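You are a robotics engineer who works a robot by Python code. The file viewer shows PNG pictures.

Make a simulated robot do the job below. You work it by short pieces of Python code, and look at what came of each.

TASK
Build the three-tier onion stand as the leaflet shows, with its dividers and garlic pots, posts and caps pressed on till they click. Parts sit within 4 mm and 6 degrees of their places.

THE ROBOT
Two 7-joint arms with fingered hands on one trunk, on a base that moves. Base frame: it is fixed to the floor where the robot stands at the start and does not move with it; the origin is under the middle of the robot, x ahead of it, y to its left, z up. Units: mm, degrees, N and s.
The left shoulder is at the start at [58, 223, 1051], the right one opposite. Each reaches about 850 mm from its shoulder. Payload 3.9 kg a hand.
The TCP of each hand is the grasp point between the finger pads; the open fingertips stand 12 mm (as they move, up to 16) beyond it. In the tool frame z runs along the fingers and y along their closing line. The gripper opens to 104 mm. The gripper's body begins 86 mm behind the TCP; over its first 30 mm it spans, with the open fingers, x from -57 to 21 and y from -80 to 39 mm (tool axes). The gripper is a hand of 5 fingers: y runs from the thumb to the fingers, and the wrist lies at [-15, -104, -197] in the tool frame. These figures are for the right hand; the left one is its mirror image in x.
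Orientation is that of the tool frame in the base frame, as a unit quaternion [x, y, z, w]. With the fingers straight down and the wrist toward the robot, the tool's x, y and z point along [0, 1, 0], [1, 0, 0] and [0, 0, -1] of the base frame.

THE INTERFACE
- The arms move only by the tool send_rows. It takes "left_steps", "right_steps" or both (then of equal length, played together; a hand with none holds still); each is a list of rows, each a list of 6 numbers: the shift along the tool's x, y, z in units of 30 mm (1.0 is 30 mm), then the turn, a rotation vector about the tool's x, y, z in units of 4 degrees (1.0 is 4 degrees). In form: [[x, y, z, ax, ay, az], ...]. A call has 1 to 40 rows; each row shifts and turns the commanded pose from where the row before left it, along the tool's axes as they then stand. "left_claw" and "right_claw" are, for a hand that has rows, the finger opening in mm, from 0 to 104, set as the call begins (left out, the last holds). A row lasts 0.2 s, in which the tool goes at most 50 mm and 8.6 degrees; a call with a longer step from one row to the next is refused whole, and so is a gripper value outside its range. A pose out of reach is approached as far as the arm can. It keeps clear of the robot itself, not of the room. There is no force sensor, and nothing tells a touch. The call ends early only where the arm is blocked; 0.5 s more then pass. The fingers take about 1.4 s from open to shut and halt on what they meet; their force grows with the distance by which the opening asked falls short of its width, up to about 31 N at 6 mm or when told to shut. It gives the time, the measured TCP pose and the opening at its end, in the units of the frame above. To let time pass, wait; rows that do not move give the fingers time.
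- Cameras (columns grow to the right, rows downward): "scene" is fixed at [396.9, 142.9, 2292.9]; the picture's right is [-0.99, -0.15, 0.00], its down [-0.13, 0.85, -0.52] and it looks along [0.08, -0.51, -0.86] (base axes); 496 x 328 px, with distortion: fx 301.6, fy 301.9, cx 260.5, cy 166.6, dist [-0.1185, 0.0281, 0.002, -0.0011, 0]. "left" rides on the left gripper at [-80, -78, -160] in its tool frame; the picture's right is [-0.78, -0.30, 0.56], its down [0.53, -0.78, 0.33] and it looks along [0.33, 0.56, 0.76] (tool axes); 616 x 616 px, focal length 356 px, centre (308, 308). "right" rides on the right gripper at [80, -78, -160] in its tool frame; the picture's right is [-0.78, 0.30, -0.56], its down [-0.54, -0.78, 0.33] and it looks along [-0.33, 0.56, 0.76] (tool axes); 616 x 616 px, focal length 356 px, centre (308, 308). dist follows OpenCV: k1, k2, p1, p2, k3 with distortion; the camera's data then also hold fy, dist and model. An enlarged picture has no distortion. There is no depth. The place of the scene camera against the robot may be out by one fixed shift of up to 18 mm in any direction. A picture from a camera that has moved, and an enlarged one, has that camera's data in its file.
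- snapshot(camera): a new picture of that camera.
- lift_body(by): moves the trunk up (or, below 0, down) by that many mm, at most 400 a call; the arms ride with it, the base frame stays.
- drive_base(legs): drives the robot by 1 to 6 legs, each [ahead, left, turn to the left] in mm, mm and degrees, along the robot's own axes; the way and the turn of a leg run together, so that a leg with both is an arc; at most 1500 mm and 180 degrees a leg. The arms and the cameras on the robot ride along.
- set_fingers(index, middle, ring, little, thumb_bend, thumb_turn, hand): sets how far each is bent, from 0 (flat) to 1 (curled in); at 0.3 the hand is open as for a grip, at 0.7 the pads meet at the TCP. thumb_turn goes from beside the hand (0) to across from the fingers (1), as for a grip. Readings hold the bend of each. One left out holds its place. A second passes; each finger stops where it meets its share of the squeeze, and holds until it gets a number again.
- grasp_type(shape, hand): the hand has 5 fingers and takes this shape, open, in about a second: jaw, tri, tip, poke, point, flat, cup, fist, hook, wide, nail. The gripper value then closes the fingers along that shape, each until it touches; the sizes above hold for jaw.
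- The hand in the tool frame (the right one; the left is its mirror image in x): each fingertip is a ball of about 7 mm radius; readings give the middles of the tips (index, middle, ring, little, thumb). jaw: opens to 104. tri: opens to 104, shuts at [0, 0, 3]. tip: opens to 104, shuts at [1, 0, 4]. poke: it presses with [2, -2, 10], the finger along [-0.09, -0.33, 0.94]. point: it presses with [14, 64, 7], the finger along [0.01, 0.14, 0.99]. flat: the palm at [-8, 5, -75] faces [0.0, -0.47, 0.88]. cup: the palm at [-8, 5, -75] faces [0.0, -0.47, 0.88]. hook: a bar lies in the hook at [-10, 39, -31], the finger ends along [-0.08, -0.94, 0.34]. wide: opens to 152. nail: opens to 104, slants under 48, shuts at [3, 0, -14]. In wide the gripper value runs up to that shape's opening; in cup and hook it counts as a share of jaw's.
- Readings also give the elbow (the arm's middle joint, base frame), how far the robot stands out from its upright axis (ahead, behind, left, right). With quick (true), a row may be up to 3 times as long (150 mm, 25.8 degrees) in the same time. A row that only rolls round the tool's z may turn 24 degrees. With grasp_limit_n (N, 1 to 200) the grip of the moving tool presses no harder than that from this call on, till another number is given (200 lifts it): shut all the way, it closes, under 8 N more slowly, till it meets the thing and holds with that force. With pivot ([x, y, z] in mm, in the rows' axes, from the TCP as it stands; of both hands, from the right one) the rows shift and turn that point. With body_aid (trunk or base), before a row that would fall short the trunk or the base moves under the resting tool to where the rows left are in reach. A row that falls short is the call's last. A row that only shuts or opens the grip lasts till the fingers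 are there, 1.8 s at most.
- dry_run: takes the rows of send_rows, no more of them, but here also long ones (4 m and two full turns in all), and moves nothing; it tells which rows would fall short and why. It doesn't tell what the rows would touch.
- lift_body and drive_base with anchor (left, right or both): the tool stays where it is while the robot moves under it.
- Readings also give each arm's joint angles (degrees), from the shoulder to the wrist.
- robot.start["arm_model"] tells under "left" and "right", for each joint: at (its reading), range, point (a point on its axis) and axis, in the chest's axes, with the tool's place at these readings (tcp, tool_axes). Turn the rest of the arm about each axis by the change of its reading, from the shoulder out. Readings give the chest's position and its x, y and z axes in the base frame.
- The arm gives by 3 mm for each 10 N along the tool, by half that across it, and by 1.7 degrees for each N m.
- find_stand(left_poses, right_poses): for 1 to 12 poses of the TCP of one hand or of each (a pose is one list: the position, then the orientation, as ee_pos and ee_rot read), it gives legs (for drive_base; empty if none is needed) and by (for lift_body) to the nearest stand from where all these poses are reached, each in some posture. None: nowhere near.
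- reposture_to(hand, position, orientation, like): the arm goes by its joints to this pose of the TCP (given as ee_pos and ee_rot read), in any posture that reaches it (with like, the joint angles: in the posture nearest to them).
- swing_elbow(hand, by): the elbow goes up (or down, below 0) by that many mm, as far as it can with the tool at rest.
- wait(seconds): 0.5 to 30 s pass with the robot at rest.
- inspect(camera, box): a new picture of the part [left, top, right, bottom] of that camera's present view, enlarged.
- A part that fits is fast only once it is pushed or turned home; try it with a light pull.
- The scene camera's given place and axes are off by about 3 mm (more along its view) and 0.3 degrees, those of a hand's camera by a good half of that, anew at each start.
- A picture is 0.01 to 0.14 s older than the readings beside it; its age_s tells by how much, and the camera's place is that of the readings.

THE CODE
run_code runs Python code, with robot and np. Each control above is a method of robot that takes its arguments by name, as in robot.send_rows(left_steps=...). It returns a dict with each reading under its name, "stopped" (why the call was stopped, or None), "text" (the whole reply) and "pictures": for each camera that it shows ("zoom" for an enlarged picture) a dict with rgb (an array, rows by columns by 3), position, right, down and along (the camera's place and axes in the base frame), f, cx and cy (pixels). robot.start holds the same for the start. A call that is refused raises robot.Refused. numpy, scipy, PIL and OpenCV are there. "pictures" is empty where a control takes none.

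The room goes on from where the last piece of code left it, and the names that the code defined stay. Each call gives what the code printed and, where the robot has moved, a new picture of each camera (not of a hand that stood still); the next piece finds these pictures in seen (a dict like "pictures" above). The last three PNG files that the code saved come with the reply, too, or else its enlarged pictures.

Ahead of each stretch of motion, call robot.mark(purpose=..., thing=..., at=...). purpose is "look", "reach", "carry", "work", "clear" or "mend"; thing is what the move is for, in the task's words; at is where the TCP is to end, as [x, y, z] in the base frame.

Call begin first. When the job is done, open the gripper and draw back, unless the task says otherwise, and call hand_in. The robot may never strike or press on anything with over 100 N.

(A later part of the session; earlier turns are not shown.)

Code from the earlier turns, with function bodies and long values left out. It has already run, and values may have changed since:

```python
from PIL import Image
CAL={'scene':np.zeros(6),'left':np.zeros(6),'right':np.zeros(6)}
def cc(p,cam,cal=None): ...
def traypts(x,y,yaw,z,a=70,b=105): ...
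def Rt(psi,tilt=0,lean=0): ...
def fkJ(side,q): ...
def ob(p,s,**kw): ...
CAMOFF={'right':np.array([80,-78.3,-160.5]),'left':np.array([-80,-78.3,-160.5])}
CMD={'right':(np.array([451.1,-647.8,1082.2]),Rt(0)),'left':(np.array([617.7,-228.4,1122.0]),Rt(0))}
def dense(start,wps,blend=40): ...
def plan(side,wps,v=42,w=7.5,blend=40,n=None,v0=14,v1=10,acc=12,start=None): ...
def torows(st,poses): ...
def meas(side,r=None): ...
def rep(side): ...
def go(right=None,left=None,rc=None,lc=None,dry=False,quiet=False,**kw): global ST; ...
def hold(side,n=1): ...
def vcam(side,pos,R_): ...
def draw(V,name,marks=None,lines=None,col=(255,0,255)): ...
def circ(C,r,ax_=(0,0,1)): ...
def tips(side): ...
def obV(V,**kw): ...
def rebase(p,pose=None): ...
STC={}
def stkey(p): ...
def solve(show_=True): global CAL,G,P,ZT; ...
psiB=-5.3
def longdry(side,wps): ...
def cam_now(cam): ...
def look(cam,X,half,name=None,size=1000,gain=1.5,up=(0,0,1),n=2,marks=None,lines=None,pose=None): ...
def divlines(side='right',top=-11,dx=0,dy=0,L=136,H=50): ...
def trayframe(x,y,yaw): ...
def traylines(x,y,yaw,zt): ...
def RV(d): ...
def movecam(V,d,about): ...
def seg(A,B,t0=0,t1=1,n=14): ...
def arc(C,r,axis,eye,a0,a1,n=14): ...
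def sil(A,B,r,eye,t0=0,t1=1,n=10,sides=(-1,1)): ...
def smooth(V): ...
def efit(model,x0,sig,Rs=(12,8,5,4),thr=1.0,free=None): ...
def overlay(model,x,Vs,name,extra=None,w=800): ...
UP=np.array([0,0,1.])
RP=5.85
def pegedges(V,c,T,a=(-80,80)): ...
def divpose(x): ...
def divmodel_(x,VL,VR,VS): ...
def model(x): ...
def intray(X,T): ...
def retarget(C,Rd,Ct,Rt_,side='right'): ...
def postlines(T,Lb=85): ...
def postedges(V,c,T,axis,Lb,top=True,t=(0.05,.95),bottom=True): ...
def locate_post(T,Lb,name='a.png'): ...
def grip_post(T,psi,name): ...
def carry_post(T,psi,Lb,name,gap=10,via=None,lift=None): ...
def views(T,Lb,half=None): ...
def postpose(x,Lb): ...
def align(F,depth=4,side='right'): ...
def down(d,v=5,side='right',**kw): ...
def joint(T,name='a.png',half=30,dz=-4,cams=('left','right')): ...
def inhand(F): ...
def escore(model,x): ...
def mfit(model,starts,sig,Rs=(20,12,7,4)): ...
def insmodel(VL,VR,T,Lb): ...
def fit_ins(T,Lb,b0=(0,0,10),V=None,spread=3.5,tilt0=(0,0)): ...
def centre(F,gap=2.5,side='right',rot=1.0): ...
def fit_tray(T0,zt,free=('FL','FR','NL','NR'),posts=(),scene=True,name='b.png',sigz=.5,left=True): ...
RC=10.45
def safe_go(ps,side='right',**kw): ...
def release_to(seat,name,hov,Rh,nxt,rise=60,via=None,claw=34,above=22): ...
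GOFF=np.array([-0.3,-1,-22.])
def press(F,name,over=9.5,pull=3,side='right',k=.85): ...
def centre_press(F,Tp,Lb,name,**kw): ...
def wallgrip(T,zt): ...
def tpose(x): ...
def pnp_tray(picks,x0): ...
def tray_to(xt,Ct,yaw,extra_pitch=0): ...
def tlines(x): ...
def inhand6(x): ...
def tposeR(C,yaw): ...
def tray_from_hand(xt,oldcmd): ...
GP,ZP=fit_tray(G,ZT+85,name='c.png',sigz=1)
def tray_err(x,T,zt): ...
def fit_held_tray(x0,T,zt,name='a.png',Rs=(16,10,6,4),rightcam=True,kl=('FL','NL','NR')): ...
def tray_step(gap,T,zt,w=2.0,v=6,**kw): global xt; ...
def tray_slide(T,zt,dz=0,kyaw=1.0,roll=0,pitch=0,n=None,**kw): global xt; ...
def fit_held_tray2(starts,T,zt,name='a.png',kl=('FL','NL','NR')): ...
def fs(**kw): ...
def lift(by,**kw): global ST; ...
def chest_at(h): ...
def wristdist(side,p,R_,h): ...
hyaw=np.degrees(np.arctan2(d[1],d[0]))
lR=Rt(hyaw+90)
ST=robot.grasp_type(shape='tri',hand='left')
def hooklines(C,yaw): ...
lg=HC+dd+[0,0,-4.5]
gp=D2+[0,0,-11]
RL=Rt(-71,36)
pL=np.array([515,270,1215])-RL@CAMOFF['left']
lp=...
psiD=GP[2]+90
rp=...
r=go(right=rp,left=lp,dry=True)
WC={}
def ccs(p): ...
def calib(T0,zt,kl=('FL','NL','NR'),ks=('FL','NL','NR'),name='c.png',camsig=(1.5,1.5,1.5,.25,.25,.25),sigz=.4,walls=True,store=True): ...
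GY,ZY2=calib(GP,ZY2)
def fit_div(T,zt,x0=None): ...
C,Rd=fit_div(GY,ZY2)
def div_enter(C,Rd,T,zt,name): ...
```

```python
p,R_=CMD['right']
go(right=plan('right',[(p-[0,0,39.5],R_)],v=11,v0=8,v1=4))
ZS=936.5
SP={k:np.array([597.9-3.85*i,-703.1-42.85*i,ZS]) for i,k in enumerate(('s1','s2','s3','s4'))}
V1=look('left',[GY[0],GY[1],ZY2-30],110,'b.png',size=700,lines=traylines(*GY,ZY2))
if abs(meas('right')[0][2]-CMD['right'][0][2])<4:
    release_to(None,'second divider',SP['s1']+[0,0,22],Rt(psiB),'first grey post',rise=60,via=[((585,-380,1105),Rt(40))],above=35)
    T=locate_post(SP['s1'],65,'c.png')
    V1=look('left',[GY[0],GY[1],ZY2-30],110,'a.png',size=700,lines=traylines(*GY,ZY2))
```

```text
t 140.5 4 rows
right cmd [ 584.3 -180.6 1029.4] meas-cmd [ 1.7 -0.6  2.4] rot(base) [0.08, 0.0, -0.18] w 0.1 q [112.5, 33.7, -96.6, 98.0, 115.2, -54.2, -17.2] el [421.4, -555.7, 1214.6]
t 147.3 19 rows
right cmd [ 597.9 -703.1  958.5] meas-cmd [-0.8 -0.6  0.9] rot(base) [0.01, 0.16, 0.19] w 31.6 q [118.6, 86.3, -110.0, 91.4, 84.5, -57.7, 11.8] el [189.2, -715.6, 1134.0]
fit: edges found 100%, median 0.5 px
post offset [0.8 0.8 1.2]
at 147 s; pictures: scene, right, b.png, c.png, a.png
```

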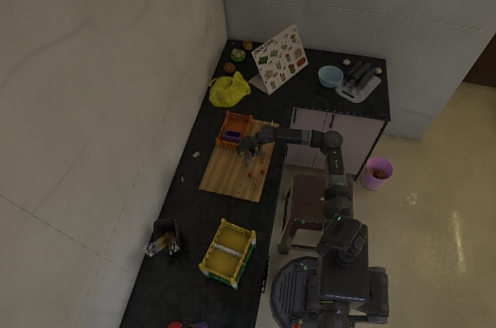

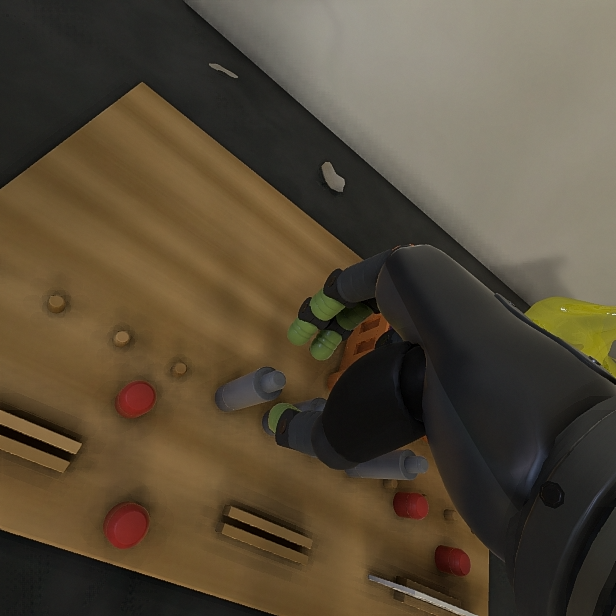

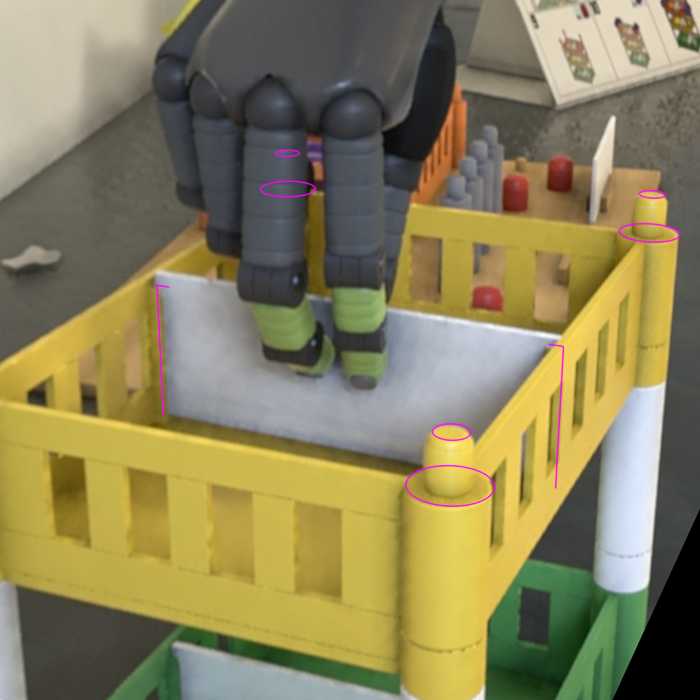

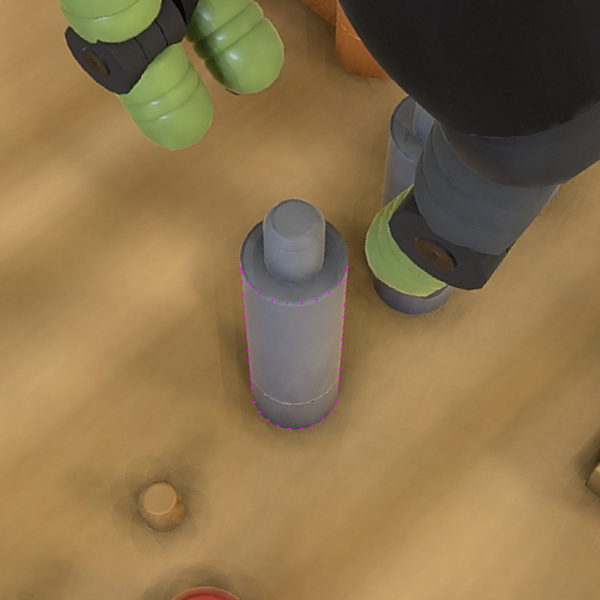

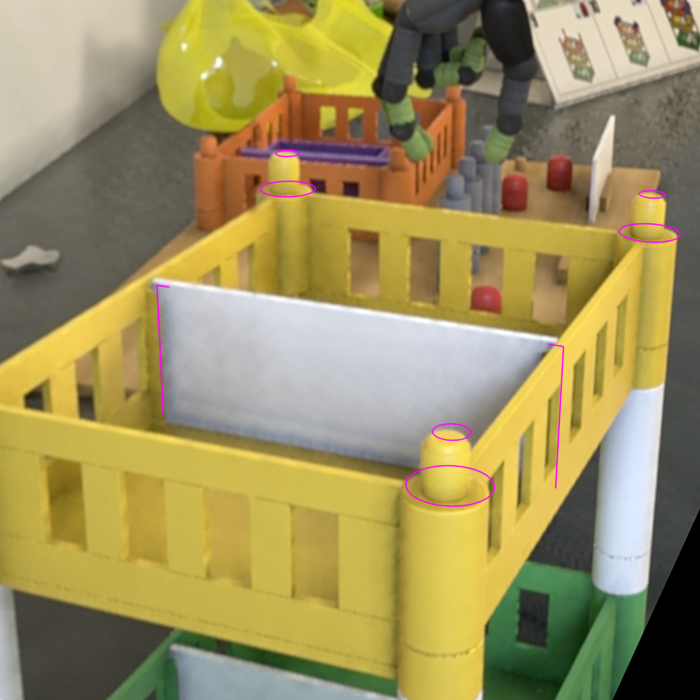

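```python
def grip_post(T,psi,name):
    R_=Rt(psi);p=T-R_@GOFF
    robot.mark(purpose='reach',thing=name,at=p.round(1).tolist())
    go(right=plan('right',[(p,R_)],v=20,v1=6),rc=32,quiet=True)
    r=go(right=hold('right'),rc=0,grasp_limit_n=12,quiet=True);print(r['right_grip_width'],r['right_fingertips'])
grip_post(T,psiB,'first grey post')
Tp=traypts(*GY,ZY2)['FL']
if carry_post(Tp+[0,-1,0],20,65,'first grey post',gap=6,via=[((625,-430,1150),Rt(10))],lift=110):F=fit_ins(Tp,65,b0=(0,0,6));print(ST['right_fingertips'])
```

```text
13.2 [[8.9, 13.1, 3.4], [-8.5, 13.9, 4.9], [-25.5, -6.5, -59.1], [-35.5, -8.9, -66.1], [-0.4, -14.8, 2.0]]
t 155.0 21 rows
right cmd [ 679.2  -95.3 1120.5] meas-cmd [-0.6  0.6  1.1] rot(base) [-0.07, -0.09, 0.04] w 13.3 q [124.6, 7.4, -99.8, 72.8, 93.3, -67.4, 48.4] el [436.4, -411.2, 1289.7]
scores [883, 883, 877, 687, 627]
fit: edges found 90%, median 0.5 px
peg [0.19 0.94 0.2 ] cam [-0.01  3.46 -0.36] bottom-peg [ 0.46 -0.36  5.86] tilt [-0.62  2.  ] in hand [  0.59  -0.89 -22.37] [-2.29 -1.03 56.58]
[[9.1, 12.4, 3.4], [-9.2, 12.6, 2.7], [-24.7, -4.1, -65.2], [-37.7, -5.2, -71.0], [1.1, -15.3, 2.9]]
at 155 s; pictures: scene, right, a.png
```

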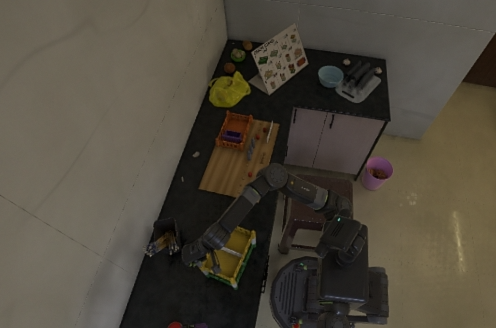

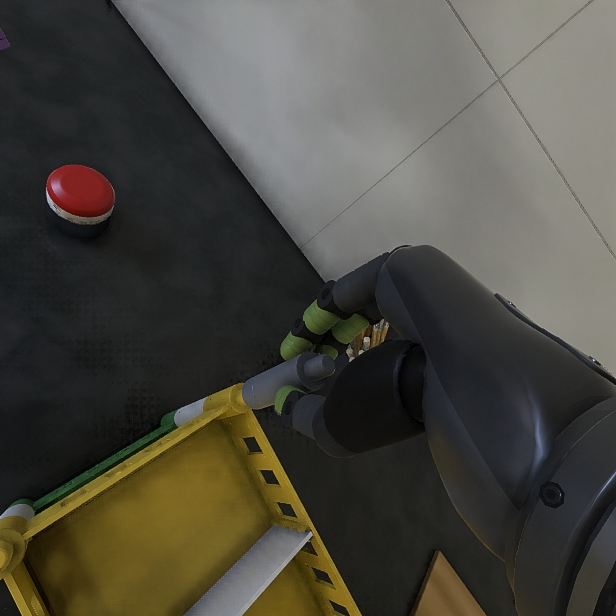

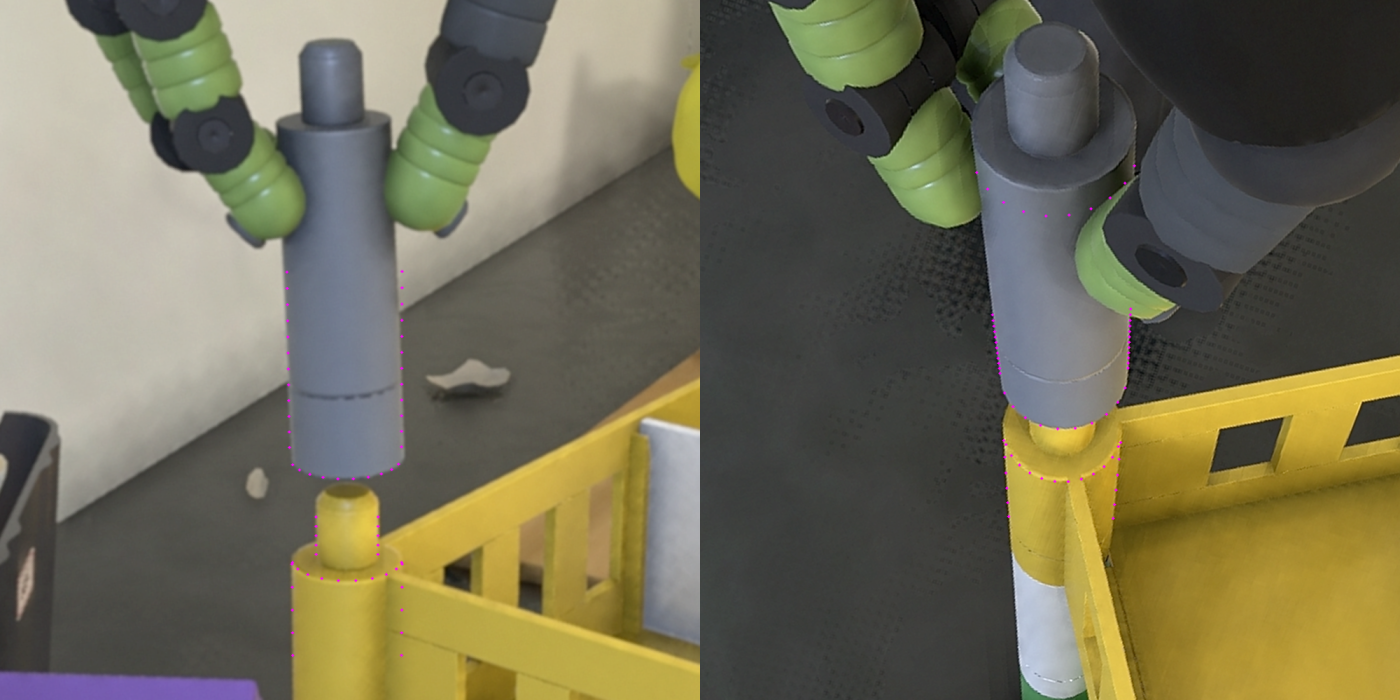

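```python
def insmodel(VL,VR,T,Lb):
    def pp(x):
        a=np.r_[np.tan(np.radians(x[3:5])),1];a/=np.linalg.norm(a);B=T+x[:3];return B+(Lb+14)*a,a,B
    def m(x):
        Tt,a,B=pp(x);Tp=T+x[5:8];cr=movecam(VR,np.r_[x[8:11],0,0,0],T)
        E=postedges(VL,VL,Tt,a,Lb,top=False,t=(.04,1-26/Lb))+postedges(VR,cr,Tt,a,Lb,t=(.04,1-min(46/Lb,.68)))
        E+=[(VL,VL,l) for l in sil(Tt-13*a,Tt-5*a,RP,VL['position'],n=5)]
        E+=[(VR,cr,l) for l in sil(Tt-13*a,Tt-5*a,RP,cr['position'],n=5)+[arc(Tt-14*a,RP,a,cr['position'],-70,70,6)]]
        E+=pegedges(VL,VL,Tp)+[(VL,VL,l) for l in sil(Tp-34*UP,Tp-15*UP,RC,VL['position'],n=5)]
        e=cr['position'];E+=[(VR,cr,l) for l in [arc(Tp-14*UP,RC,UP,e,-70,70,12)]+sil(Tp-54*UP,Tp-18*UP,RC,e,n=6)]
        return E
    return m,pp
def fit_ins(T,Lb,b0=(0,0,10),V=None,spread=3.0,tilt0=(0,0)):
    VL,VR=V or views(T,Lb,half=Lb/2+30);m,pp=insmodel(VL,VR,T,Lb);k=np.degrees(1/(Lb-10))
    starts=[np.r_[np.array(b0)+[dx,dy,0],tilt0[0]-dx*k,tilt0[1]-dy*k,0,0,0,0,2,0] for dx,dy in((0,0),(spread,0),(-spread,0),(0,spread),(0,-spread))]
    starts+=[np.r_[b0,tx,ty,0,0,0,0,2,0] for tx,ty in((2.5,0),(0,2.5),(-2.5,0),(0,-2.5))]
    x,cv_=mfit(m,starts,[5,5,2,4,4,1.5,1.5,.7,1.5,1.5,1.2],Rs=(24,14,8,4))
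    Tt,a,B=pp(x);Tp=T+x[5:8];F=dict(x=x,top=Tt,a=a,B=B,T=Tp,V=(VL,VR))
    with np.printoptions(precision=2):print('peg',x[5:8],'cam',x[8:11],'bottom-peg',B-Tp,'tilt',x[3:5],'in hand',*inhand(F))
    overlay(m,x,[VL,VR],'a.png',w=700);return F
F=fit_ins(Tp,65,b0=(0,0,6))
```

```text
scores [1099, 1010, 1008, 980, 959, 954, 913, 804, 799]
fit: edges found 98%, median 0.5 px
peg [ 0.58  0.17 -0.18] cam [-0.35  3.05 -0.75] bottom-peg [-0.54  0.15  5.93] tilt [2.49 0.63] in hand [ -2.42   2.29 -22.42] [-2.05 -1.23 56.5 ]
at 155 s; pictures: a.png
```

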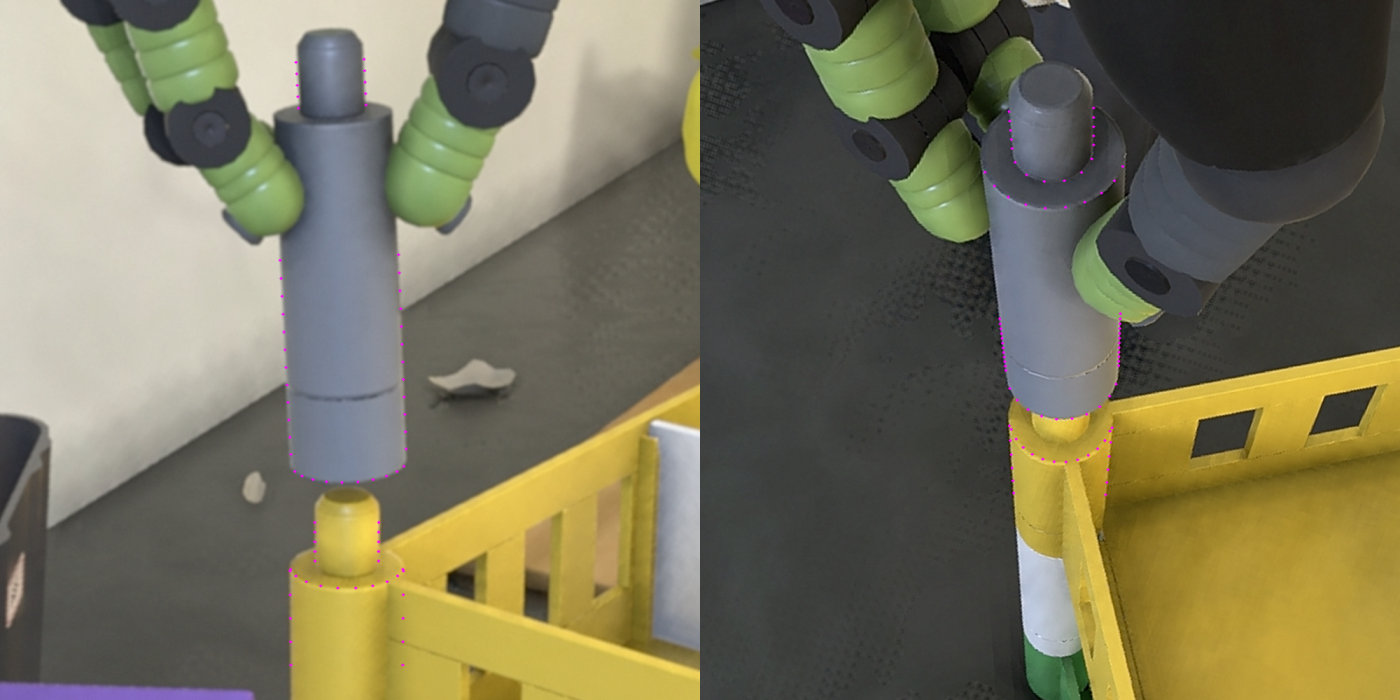

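```python
F,seat=centre_press(F,Tp,65,'first grey post')
```

```text
t 155.9 2 rows
right cmd [ 677.3  -96.1 1117.1] meas-cmd [-0.8  0.6  0.4] rot(base) [0.05, 0.06, -0.05] w 13.3 q [125.0, 8.7, -100.6, 76.7, 90.3, -65.3, 51.7] el [433.7, -420.1, 1288.5]
scores [1104, 1102, 1102, 1102, 1101, 1101, 1101, 964, 963]
fit: edges found 97%, median 0.6 px
peg [ 0.42  1.31 -0.06] cam [ 0.75  2.51 -0.91] bottom-peg [ 0.95 -1.57  2.56] tilt [ 0.06 -0.03] in hand [ -2.27   2.14 -22.79] [-1.85 -1.44 56.13]
t 157.8 8 rows
right cmd [ 676.5  -94.7 1091. ] meas-cmd [-0.4  0.2  9. ] rot(base) [0.2, -0.33, -0.05] w 14.6 q [123.9, 9.0, -102.6, 78.8, 88.5, -62.7, 54.2] el [434.1, -420.2, 1285.9]
t 158.8 3 rows
right cmd [ 676.5  -94.7 1103.5] meas-cmd [ 0.5 -0.4 -0.4] rot(base) [0.05, 0.06, -0.05] w 13.7 q [124.3, 9.0, -102.1, 78.5, 89.1, -63.7, 53.6] el [435.1, -422.8, 1286.9]
at 159 s; pictures: scene, right, a.png, b.png
```

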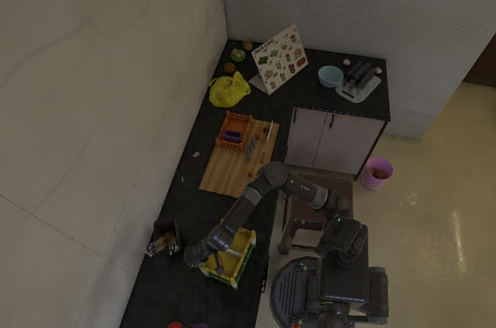

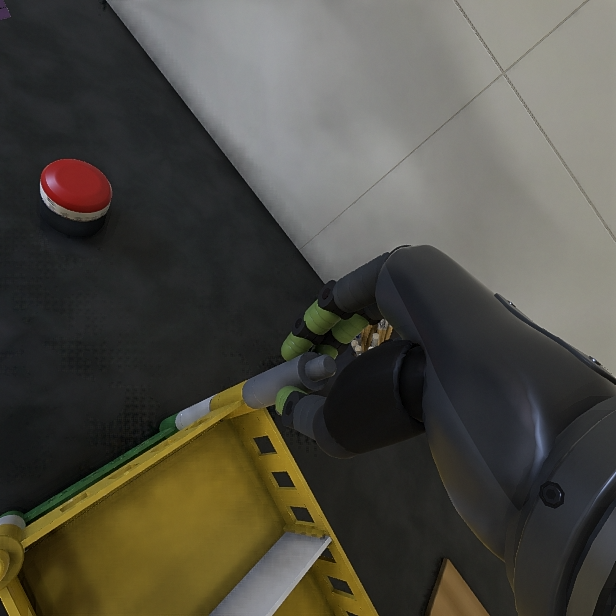

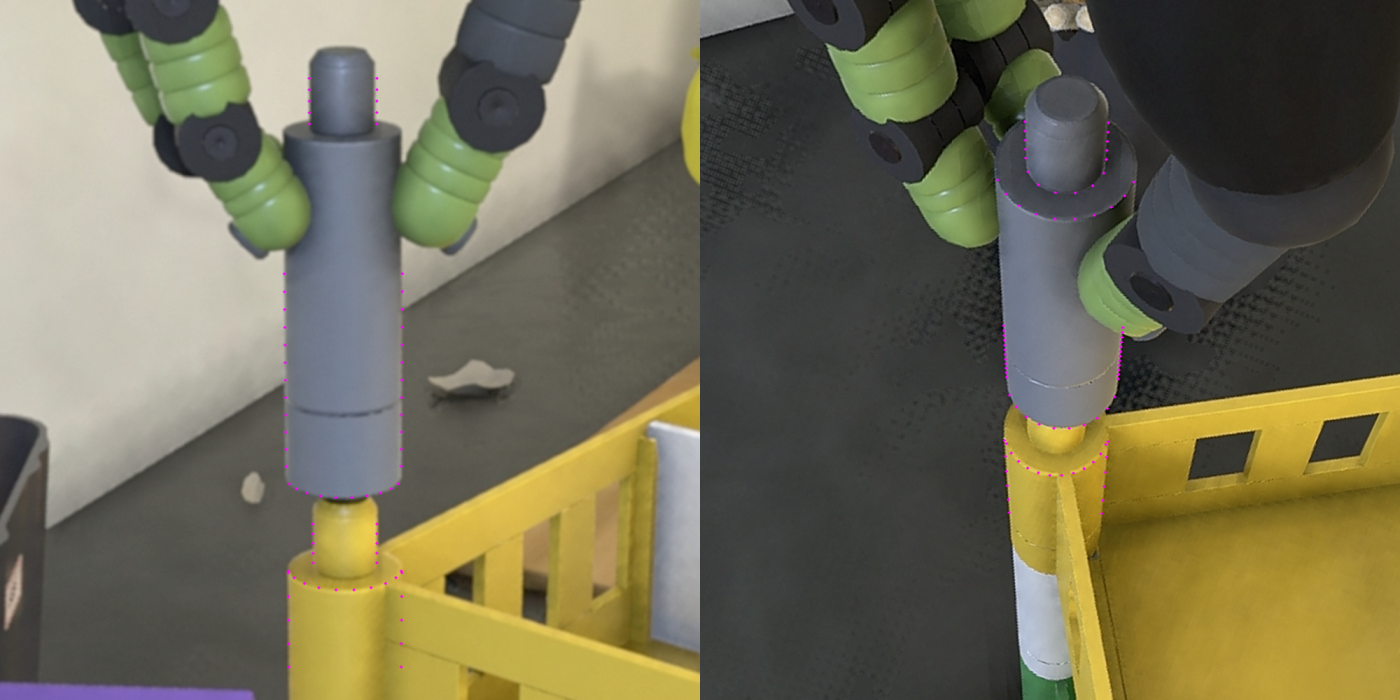

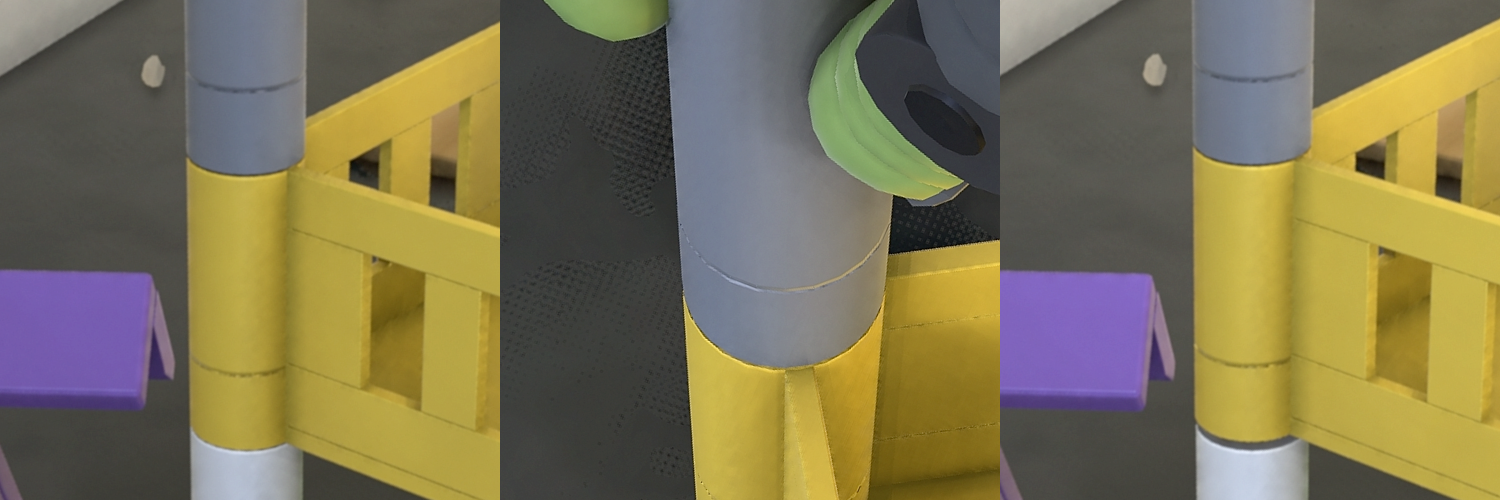

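```python
def next_post(seat,prev,k,name,corner,via_back,via_fwd):
    global F,Tp
    release_to(seat,prev,SP[k]+[0,0,22],Rt(psiB),name,rise=45,via=via_back,above=40)
    T=locate_post(SP[k],65,'c.png')
    if np.linalg.norm(T-SP[k])>3.5:print('check');return
    grip_post(T,psiB,name)
    Tp=traypts(*GY,ZY2)[corner]
    # the post usually leans about 2 degrees toward the fingers: allow for it on the way
    p,R0_=CMD['right'];R_=Rt(20,-1.8);h=Tp+[0,-1,6]-R_@np.array([-1.5,-1.2,57])
    robot.mark(purpose='carry',thing=name,at=h.round(1).tolist())
    safe_go(plan('right',[(p+[0,0,110],R0_)]+via_fwd+[(h+[0,0,24],R_),(h,R_)],blend=[55]+[70]*len(via_fwd)+[24],v0=8))
    F=fit_ins(Tp,65,b0=(0,0,6));print(ST['right_fingertips'])
next_post(seat,'first grey post','s2','second grey post','NL',[((625,-400,1140),Rt(10))],[((590,-430,1150),Rt(10))])
```

```text
t 166.1 21 rows
right cmd [ 594.  -746.   958.5] meas-cmd [ 0.2  0.2 -0.3] rot(base) [0.01, 0.16, 0.03] w 33.4 q [120.1, 86.5, -112.3, 83.6, 89.6, -56.7, 2.4] el [188.1, -716.2, 1137.7]
fit: edges found 100%, median 0.6 px
post offset [0.9 1.1 1.5]
14.0 [[9.3, 14.2, 4.0], [-7.8, 13.0, 4.4], [-24.5, -6.6, -56.6], [-35.4, -7.7, -62.6], [-0.8, -14.9, 2.9]]
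t 174.3 23 rows
right cmd [ 544.7  -60.  1120.5] meas-cmd [ 3.  -2.1  0.1] rot(base) [-0.18, -0.02, -0.21] w 14.3 q [133.2, 7.3, -97.2, 94.3, 95.3, -71.8, 69.9] el [406.5, -411.1, 1329.7]
scores [757, 737, 735, 683, 679, 667, 623, 557, 540]
fit: edges found 77%, median 0.8 px
peg [1.05 1.3  0.34] cam [ 3.58  1.59 -0.86] bottom-peg [1.91 1.42 6.2 ] tilt [ 1.31 -2.52] in hand [ -3.15  -3.07 -23.28] [ 0.73 -1.1  55.6 ]
[[7.5, 13.5, 4.2], [-8.6, 11.4, 3.3], [-25.3, -3.3, -65.4], [-36.8, -6.2, -71.4], [-0.8, -14.9, 2.9]]
at 174 s; pictures: scene, right, c.png, a.png
```

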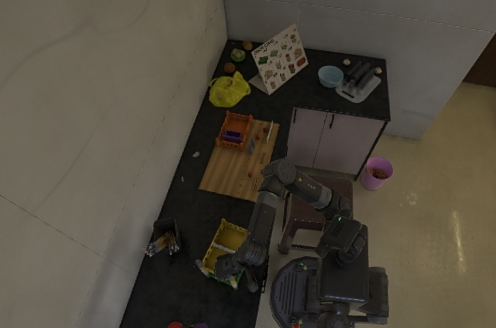

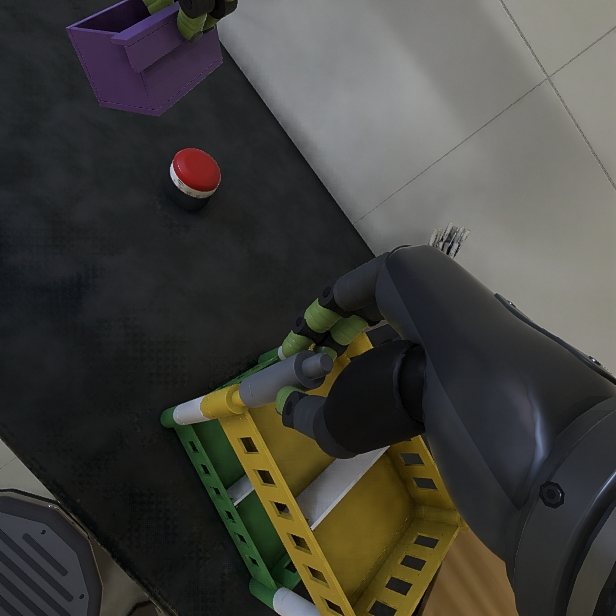

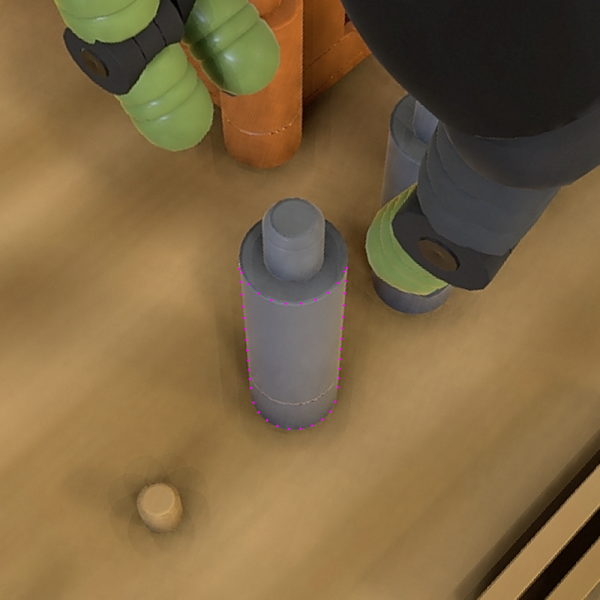

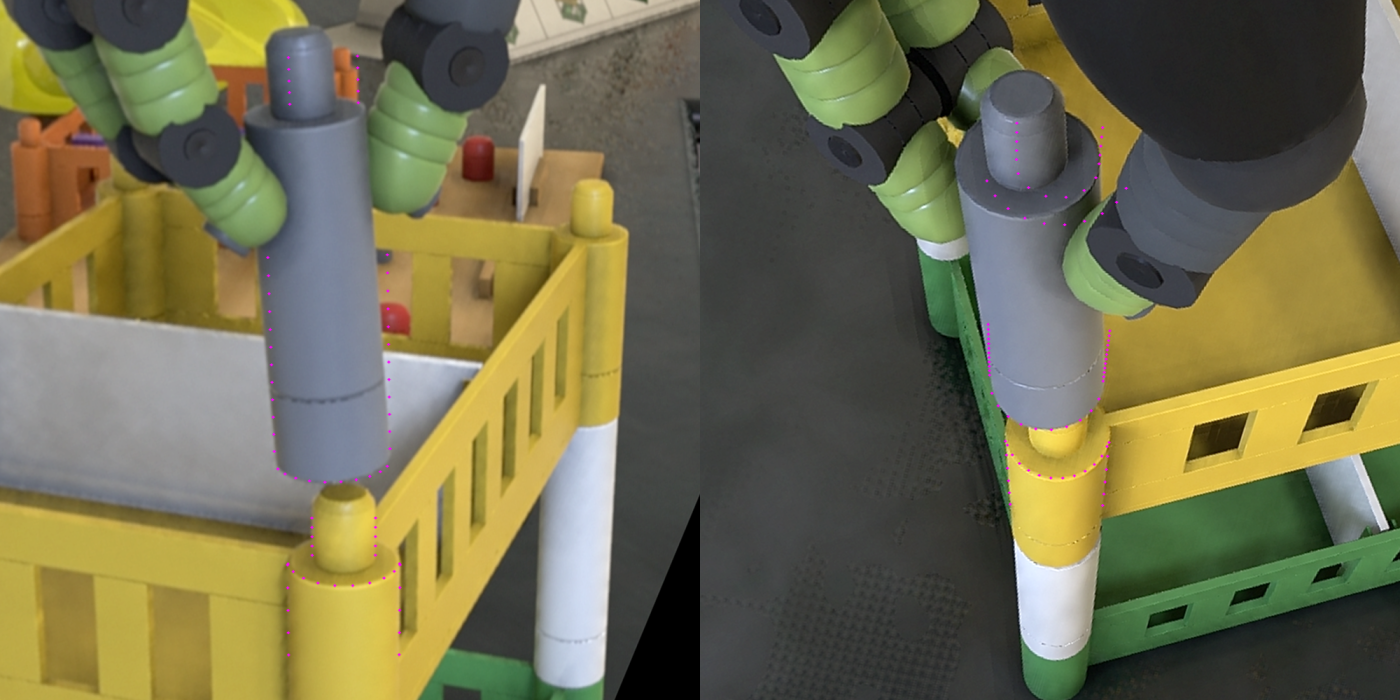

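```python
F=fit_ins(Tp,65,b0=(2,1.5,6),tilt0=(3.5,1.3),V=F['V'],spread=1.5)
```

```text
scores [1016, 1016, 1016, 1016, 1016, 1015, 825, 768, 733]
fit: edges found 98%, median 0.5 px
peg [ 1.14  0.39 -0.11] cam [ 3.56  0.74 -0.71] bottom-peg [1.61 1.09 6.62] tilt [4.23 0.65] in hand [ -0.74   1.9  -23.13] [ 0.41 -1.41 55.79]
at 174 s; pictures: a.png
```

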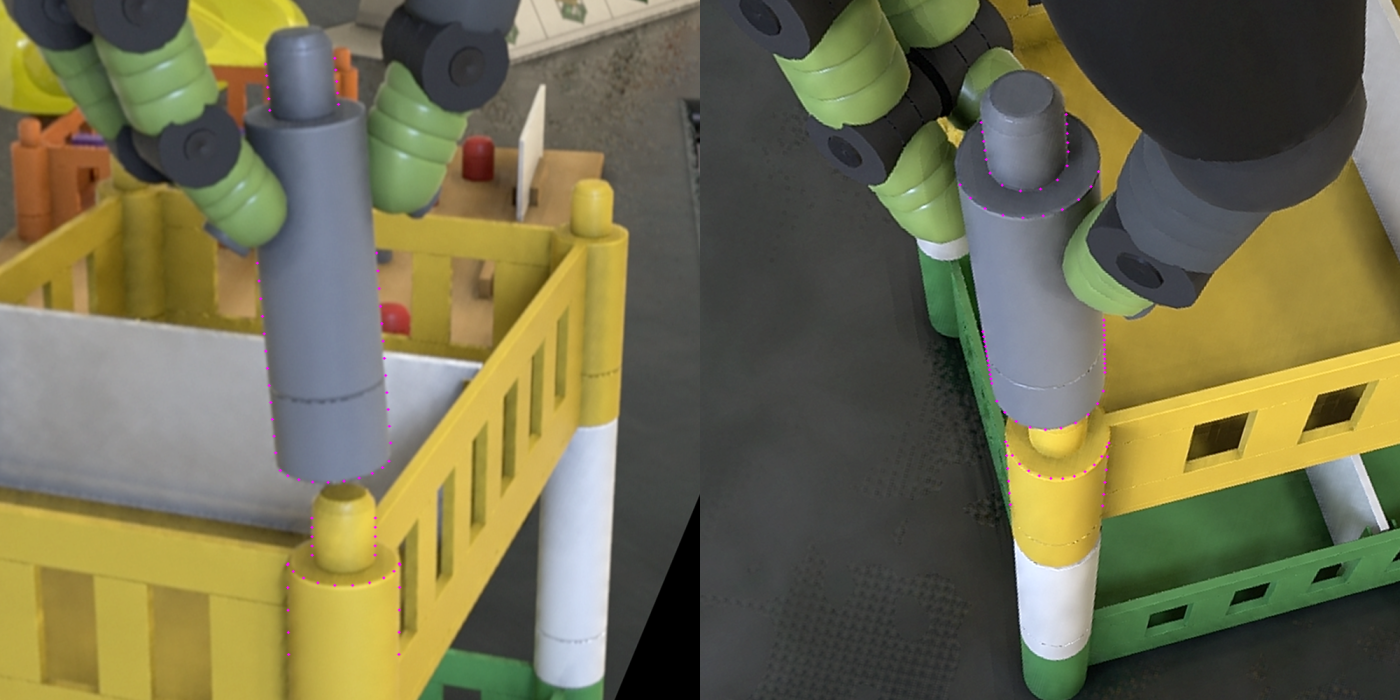

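```python
F,seat=centre_press(F,Tp,65,'second grey post')
```

```text
t 175.3 3 rows
right cmd [ 539.   -61.7 1116.2] meas-cmd [ 2.4 -0.5  2.3] rot(base) [-0.27, 0.19, -0.36] w 14.3 q [135.3, 7.9, -98.7, 99.8, 91.3, -69.6, 75.6] el [397.8, -413.8, 1341.4]
scores [1009, 1009, 1009, 1009, 1009, 1009, 1009, 898, 880]
fit: edges found 98%, median 0.5 px
peg [ 1.19  0.88 -0.2 ] cam [ 1.8   1.69 -0.78] bottom-peg [-2.01  0.58  2.57] tilt [-0.05 -0.03] in hand [ -0.58   1.73 -23.47] [ 0.59 -1.5  55.46]
t 177.2 8 rows
right cmd [ 540.7  -62.2 1090.1] meas-cmd [ 2.5 -0.3  8.5] rot(base) [0.16, -0.39, -0.35] w 15.0 q [133.6, 7.8, -100.0, 101.5, 88.1, -68.3, 78.1] el [405.7, -414.8, 1333.3]
t 178.2 3 rows
right cmd [ 540.7  -62.2 1102.6] meas-cmd [ 1.4 -2.  -1. ] rot(base) [-0.2, 0.29, -0.36] w 14.3 q [133.8, 7.9, -99.4, 101.1, 89.2, -69.1, 77.1] el [403.0, -413.9, 1332.4]
at 178 s; pictures: scene, right, a.png, b.png
```

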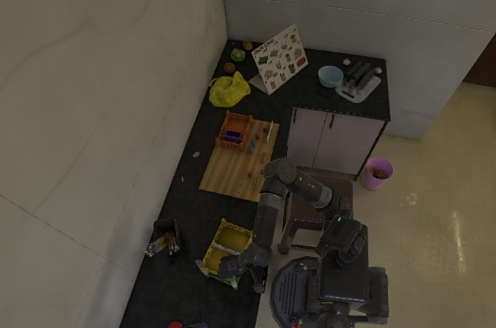

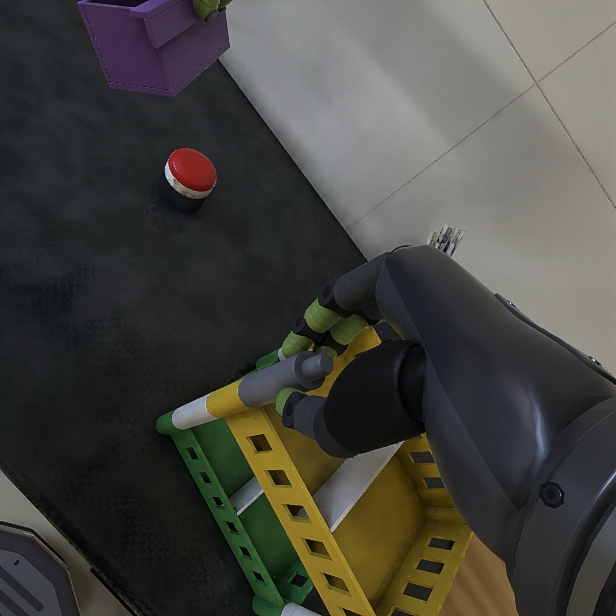

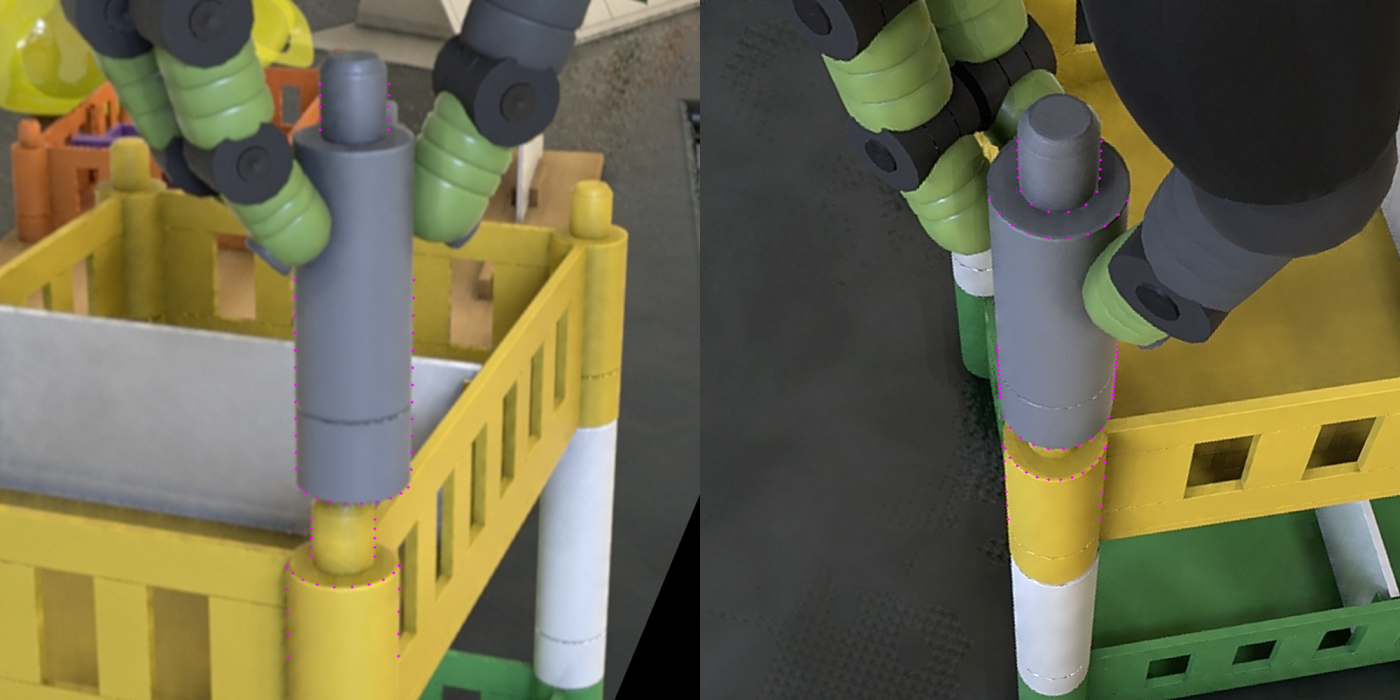

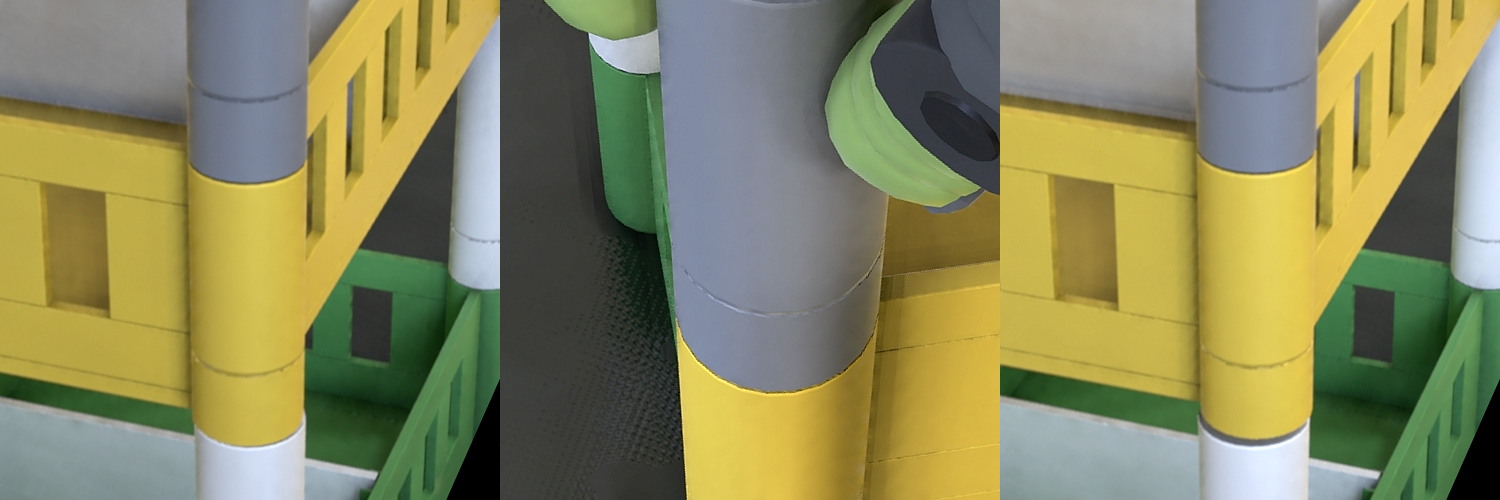

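```python
def next_post(seat,prev,k,name,corner,via_back,via_fwd,psi=20):
    global F,Tp
    release_to(seat,prev,SP[k]+[0,0,22],Rt(psiB),name,rise=45,via=via_back,above=40)
    T=locate_post(SP[k],65,'c.png')
    if np.linalg.norm(T-SP[k])>3.5:print('check');return
    grip_post(T,psiB,name)
    Tp=traypts(*GY,ZY2)[corner]
    p,R0_=CMD['right'];R_=Rt(psi,2.3);h=Tp+[0,-1,5]-R_@np.array([-0.8,-1.3,56.5])
    robot.mark(purpose='carry',thing=name,at=h.round(1).tolist())
    safe_go(plan('right',[(p+[0,0,110],R0_)]+via_fwd+[(h+[0,0,24],R_),(h,R_)],blend=[55]+[70]*len(via_fwd)+[24],v0=8))
    F=fit_ins(Tp,65,b0=(0,0,5));print(ST['right_fingertips'])
next_post(seat,'second grey post','s3','third grey post','FR',[((575,-400,1140),Rt(10))],[((618,-450,1140),Rt(12))])
```

```text
t 186.1 23 rows
right cmd [ 590.2 -788.8  958.5] meas-cmd [0.  1.6 0.4] rot(base) [0.16, -0.01, 0.03] w 34.9 q [114.5, 85.7, -106.8, 74.3, 95.3, -56.6, -7.8] el [190.8, -712.8, 1138.9]
fit: edges found 100%, median 0.3 px
post offset [-0.6  0.2  0.4]
15.6 [[9.1, 13.9, 4.8], [-9.3, 11.2, 4.9], [-25.8, -6.5, -55.5], [-35.9, -7.3, -62.2], [0.5, -19.3, 3.2]]
t 193.2 18 rows
right cmd [ 627.  -299.4 1119. ] meas-cmd [-0.4 -0.  -0.4] rot(base) [0.25, 0.04, -0.36] w 13.2 q [124.5, 44.5, -95.2, 104.4, 88.5, -70.2, 43.7] el [365.2, -602.2, 1252.6]
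scores [981, 981, 981, 981, 981, 980, 923, 865, 810]
fit: edges found 96%, median 0.5 px
peg [ 0.35  0.7  -0.45] cam [-0.88  3.66 -0.75] bottom-peg [1.16 2.02 5.29] tilt [-3.75  0.81] in hand [  1.24  -0.31 -22.94] [-1.57  1.   56.  ]
[[8.4, 12.7, 3.7], [-8.5, 10.4, 3.4], [-25.1, -4.3, -64.8], [-36.4, -5.7, -71.5], [-0.2, -15.8, 3.0]]
at 193 s; pictures: scene, right, c.png, a.png
```

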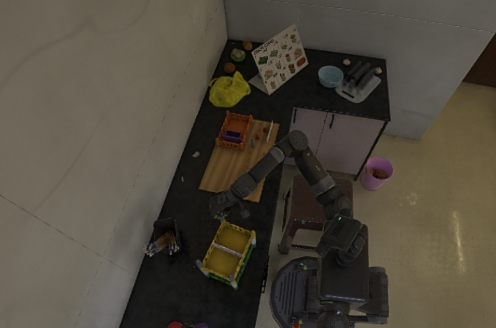

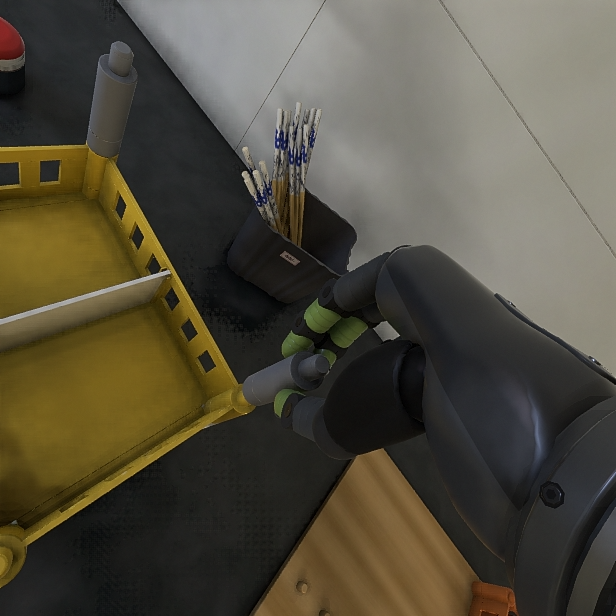

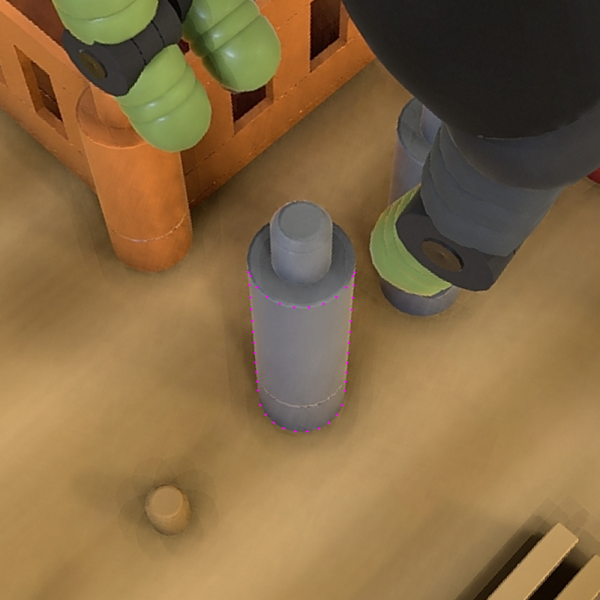

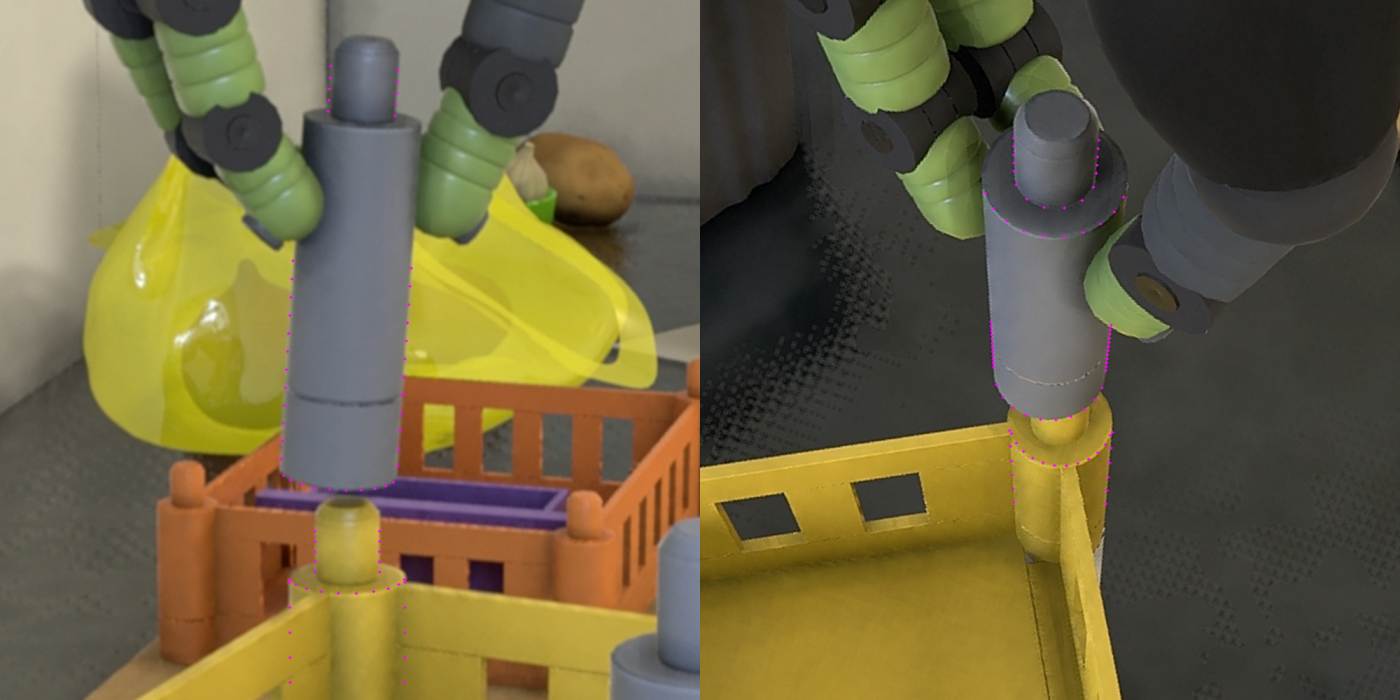

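```python
F,seat=centre_press(F,Tp,65,'third grey post')
```

```text
t 194.0 2 rows
right cmd [ 629.5 -302.2 1116.3] meas-cmd [0.2 0.3 0. ] rot(base) [0.07, 0.19, -0.17] w 13.1 q [123.5, 43.6, -94.7, 100.5, 92.6, -71.8, 40.6] el [368.8, -599.8, 1250.4]
scores [974, 974, 974, 974, 974, 973, 882, 840, 839]
fit: edges found 95%, median 0.6 px
peg [ 0.2   0.31 -0.42] cam [-0.84  2.67 -0.62] bottom-peg [ 0.26 -0.53  2.57] tilt [-0.06 -0.04] in hand [  1.27  -0.36 -23.03] [-1.51  1.03 55.91]
t 195.7 7 rows
right cmd [ 629.3 -301.8 1090.2] meas-cmd [-0.2  0.7  8. ] rot(base) [0.18, -0.44, -0.34] w 13.2 q [122.8, 44.5, -96.7, 102.7, 90.6, -69.0, 42.1] el [364.5, -603.7, 1242.9]
t 196.8 3 rows
right cmd [ 629.3 -301.8 1102.7] meas-cmd [ 0.4 -0.3  0.4] rot(base) [0.07, 0.19, -0.17] w 12.3 q [123.1, 44.3, -96.1, 102.2, 91.4, -70.1, 41.7] el [369.8, -603.8, 1247.2]
at 197 s; pictures: scene, right, a.png, b.png
```

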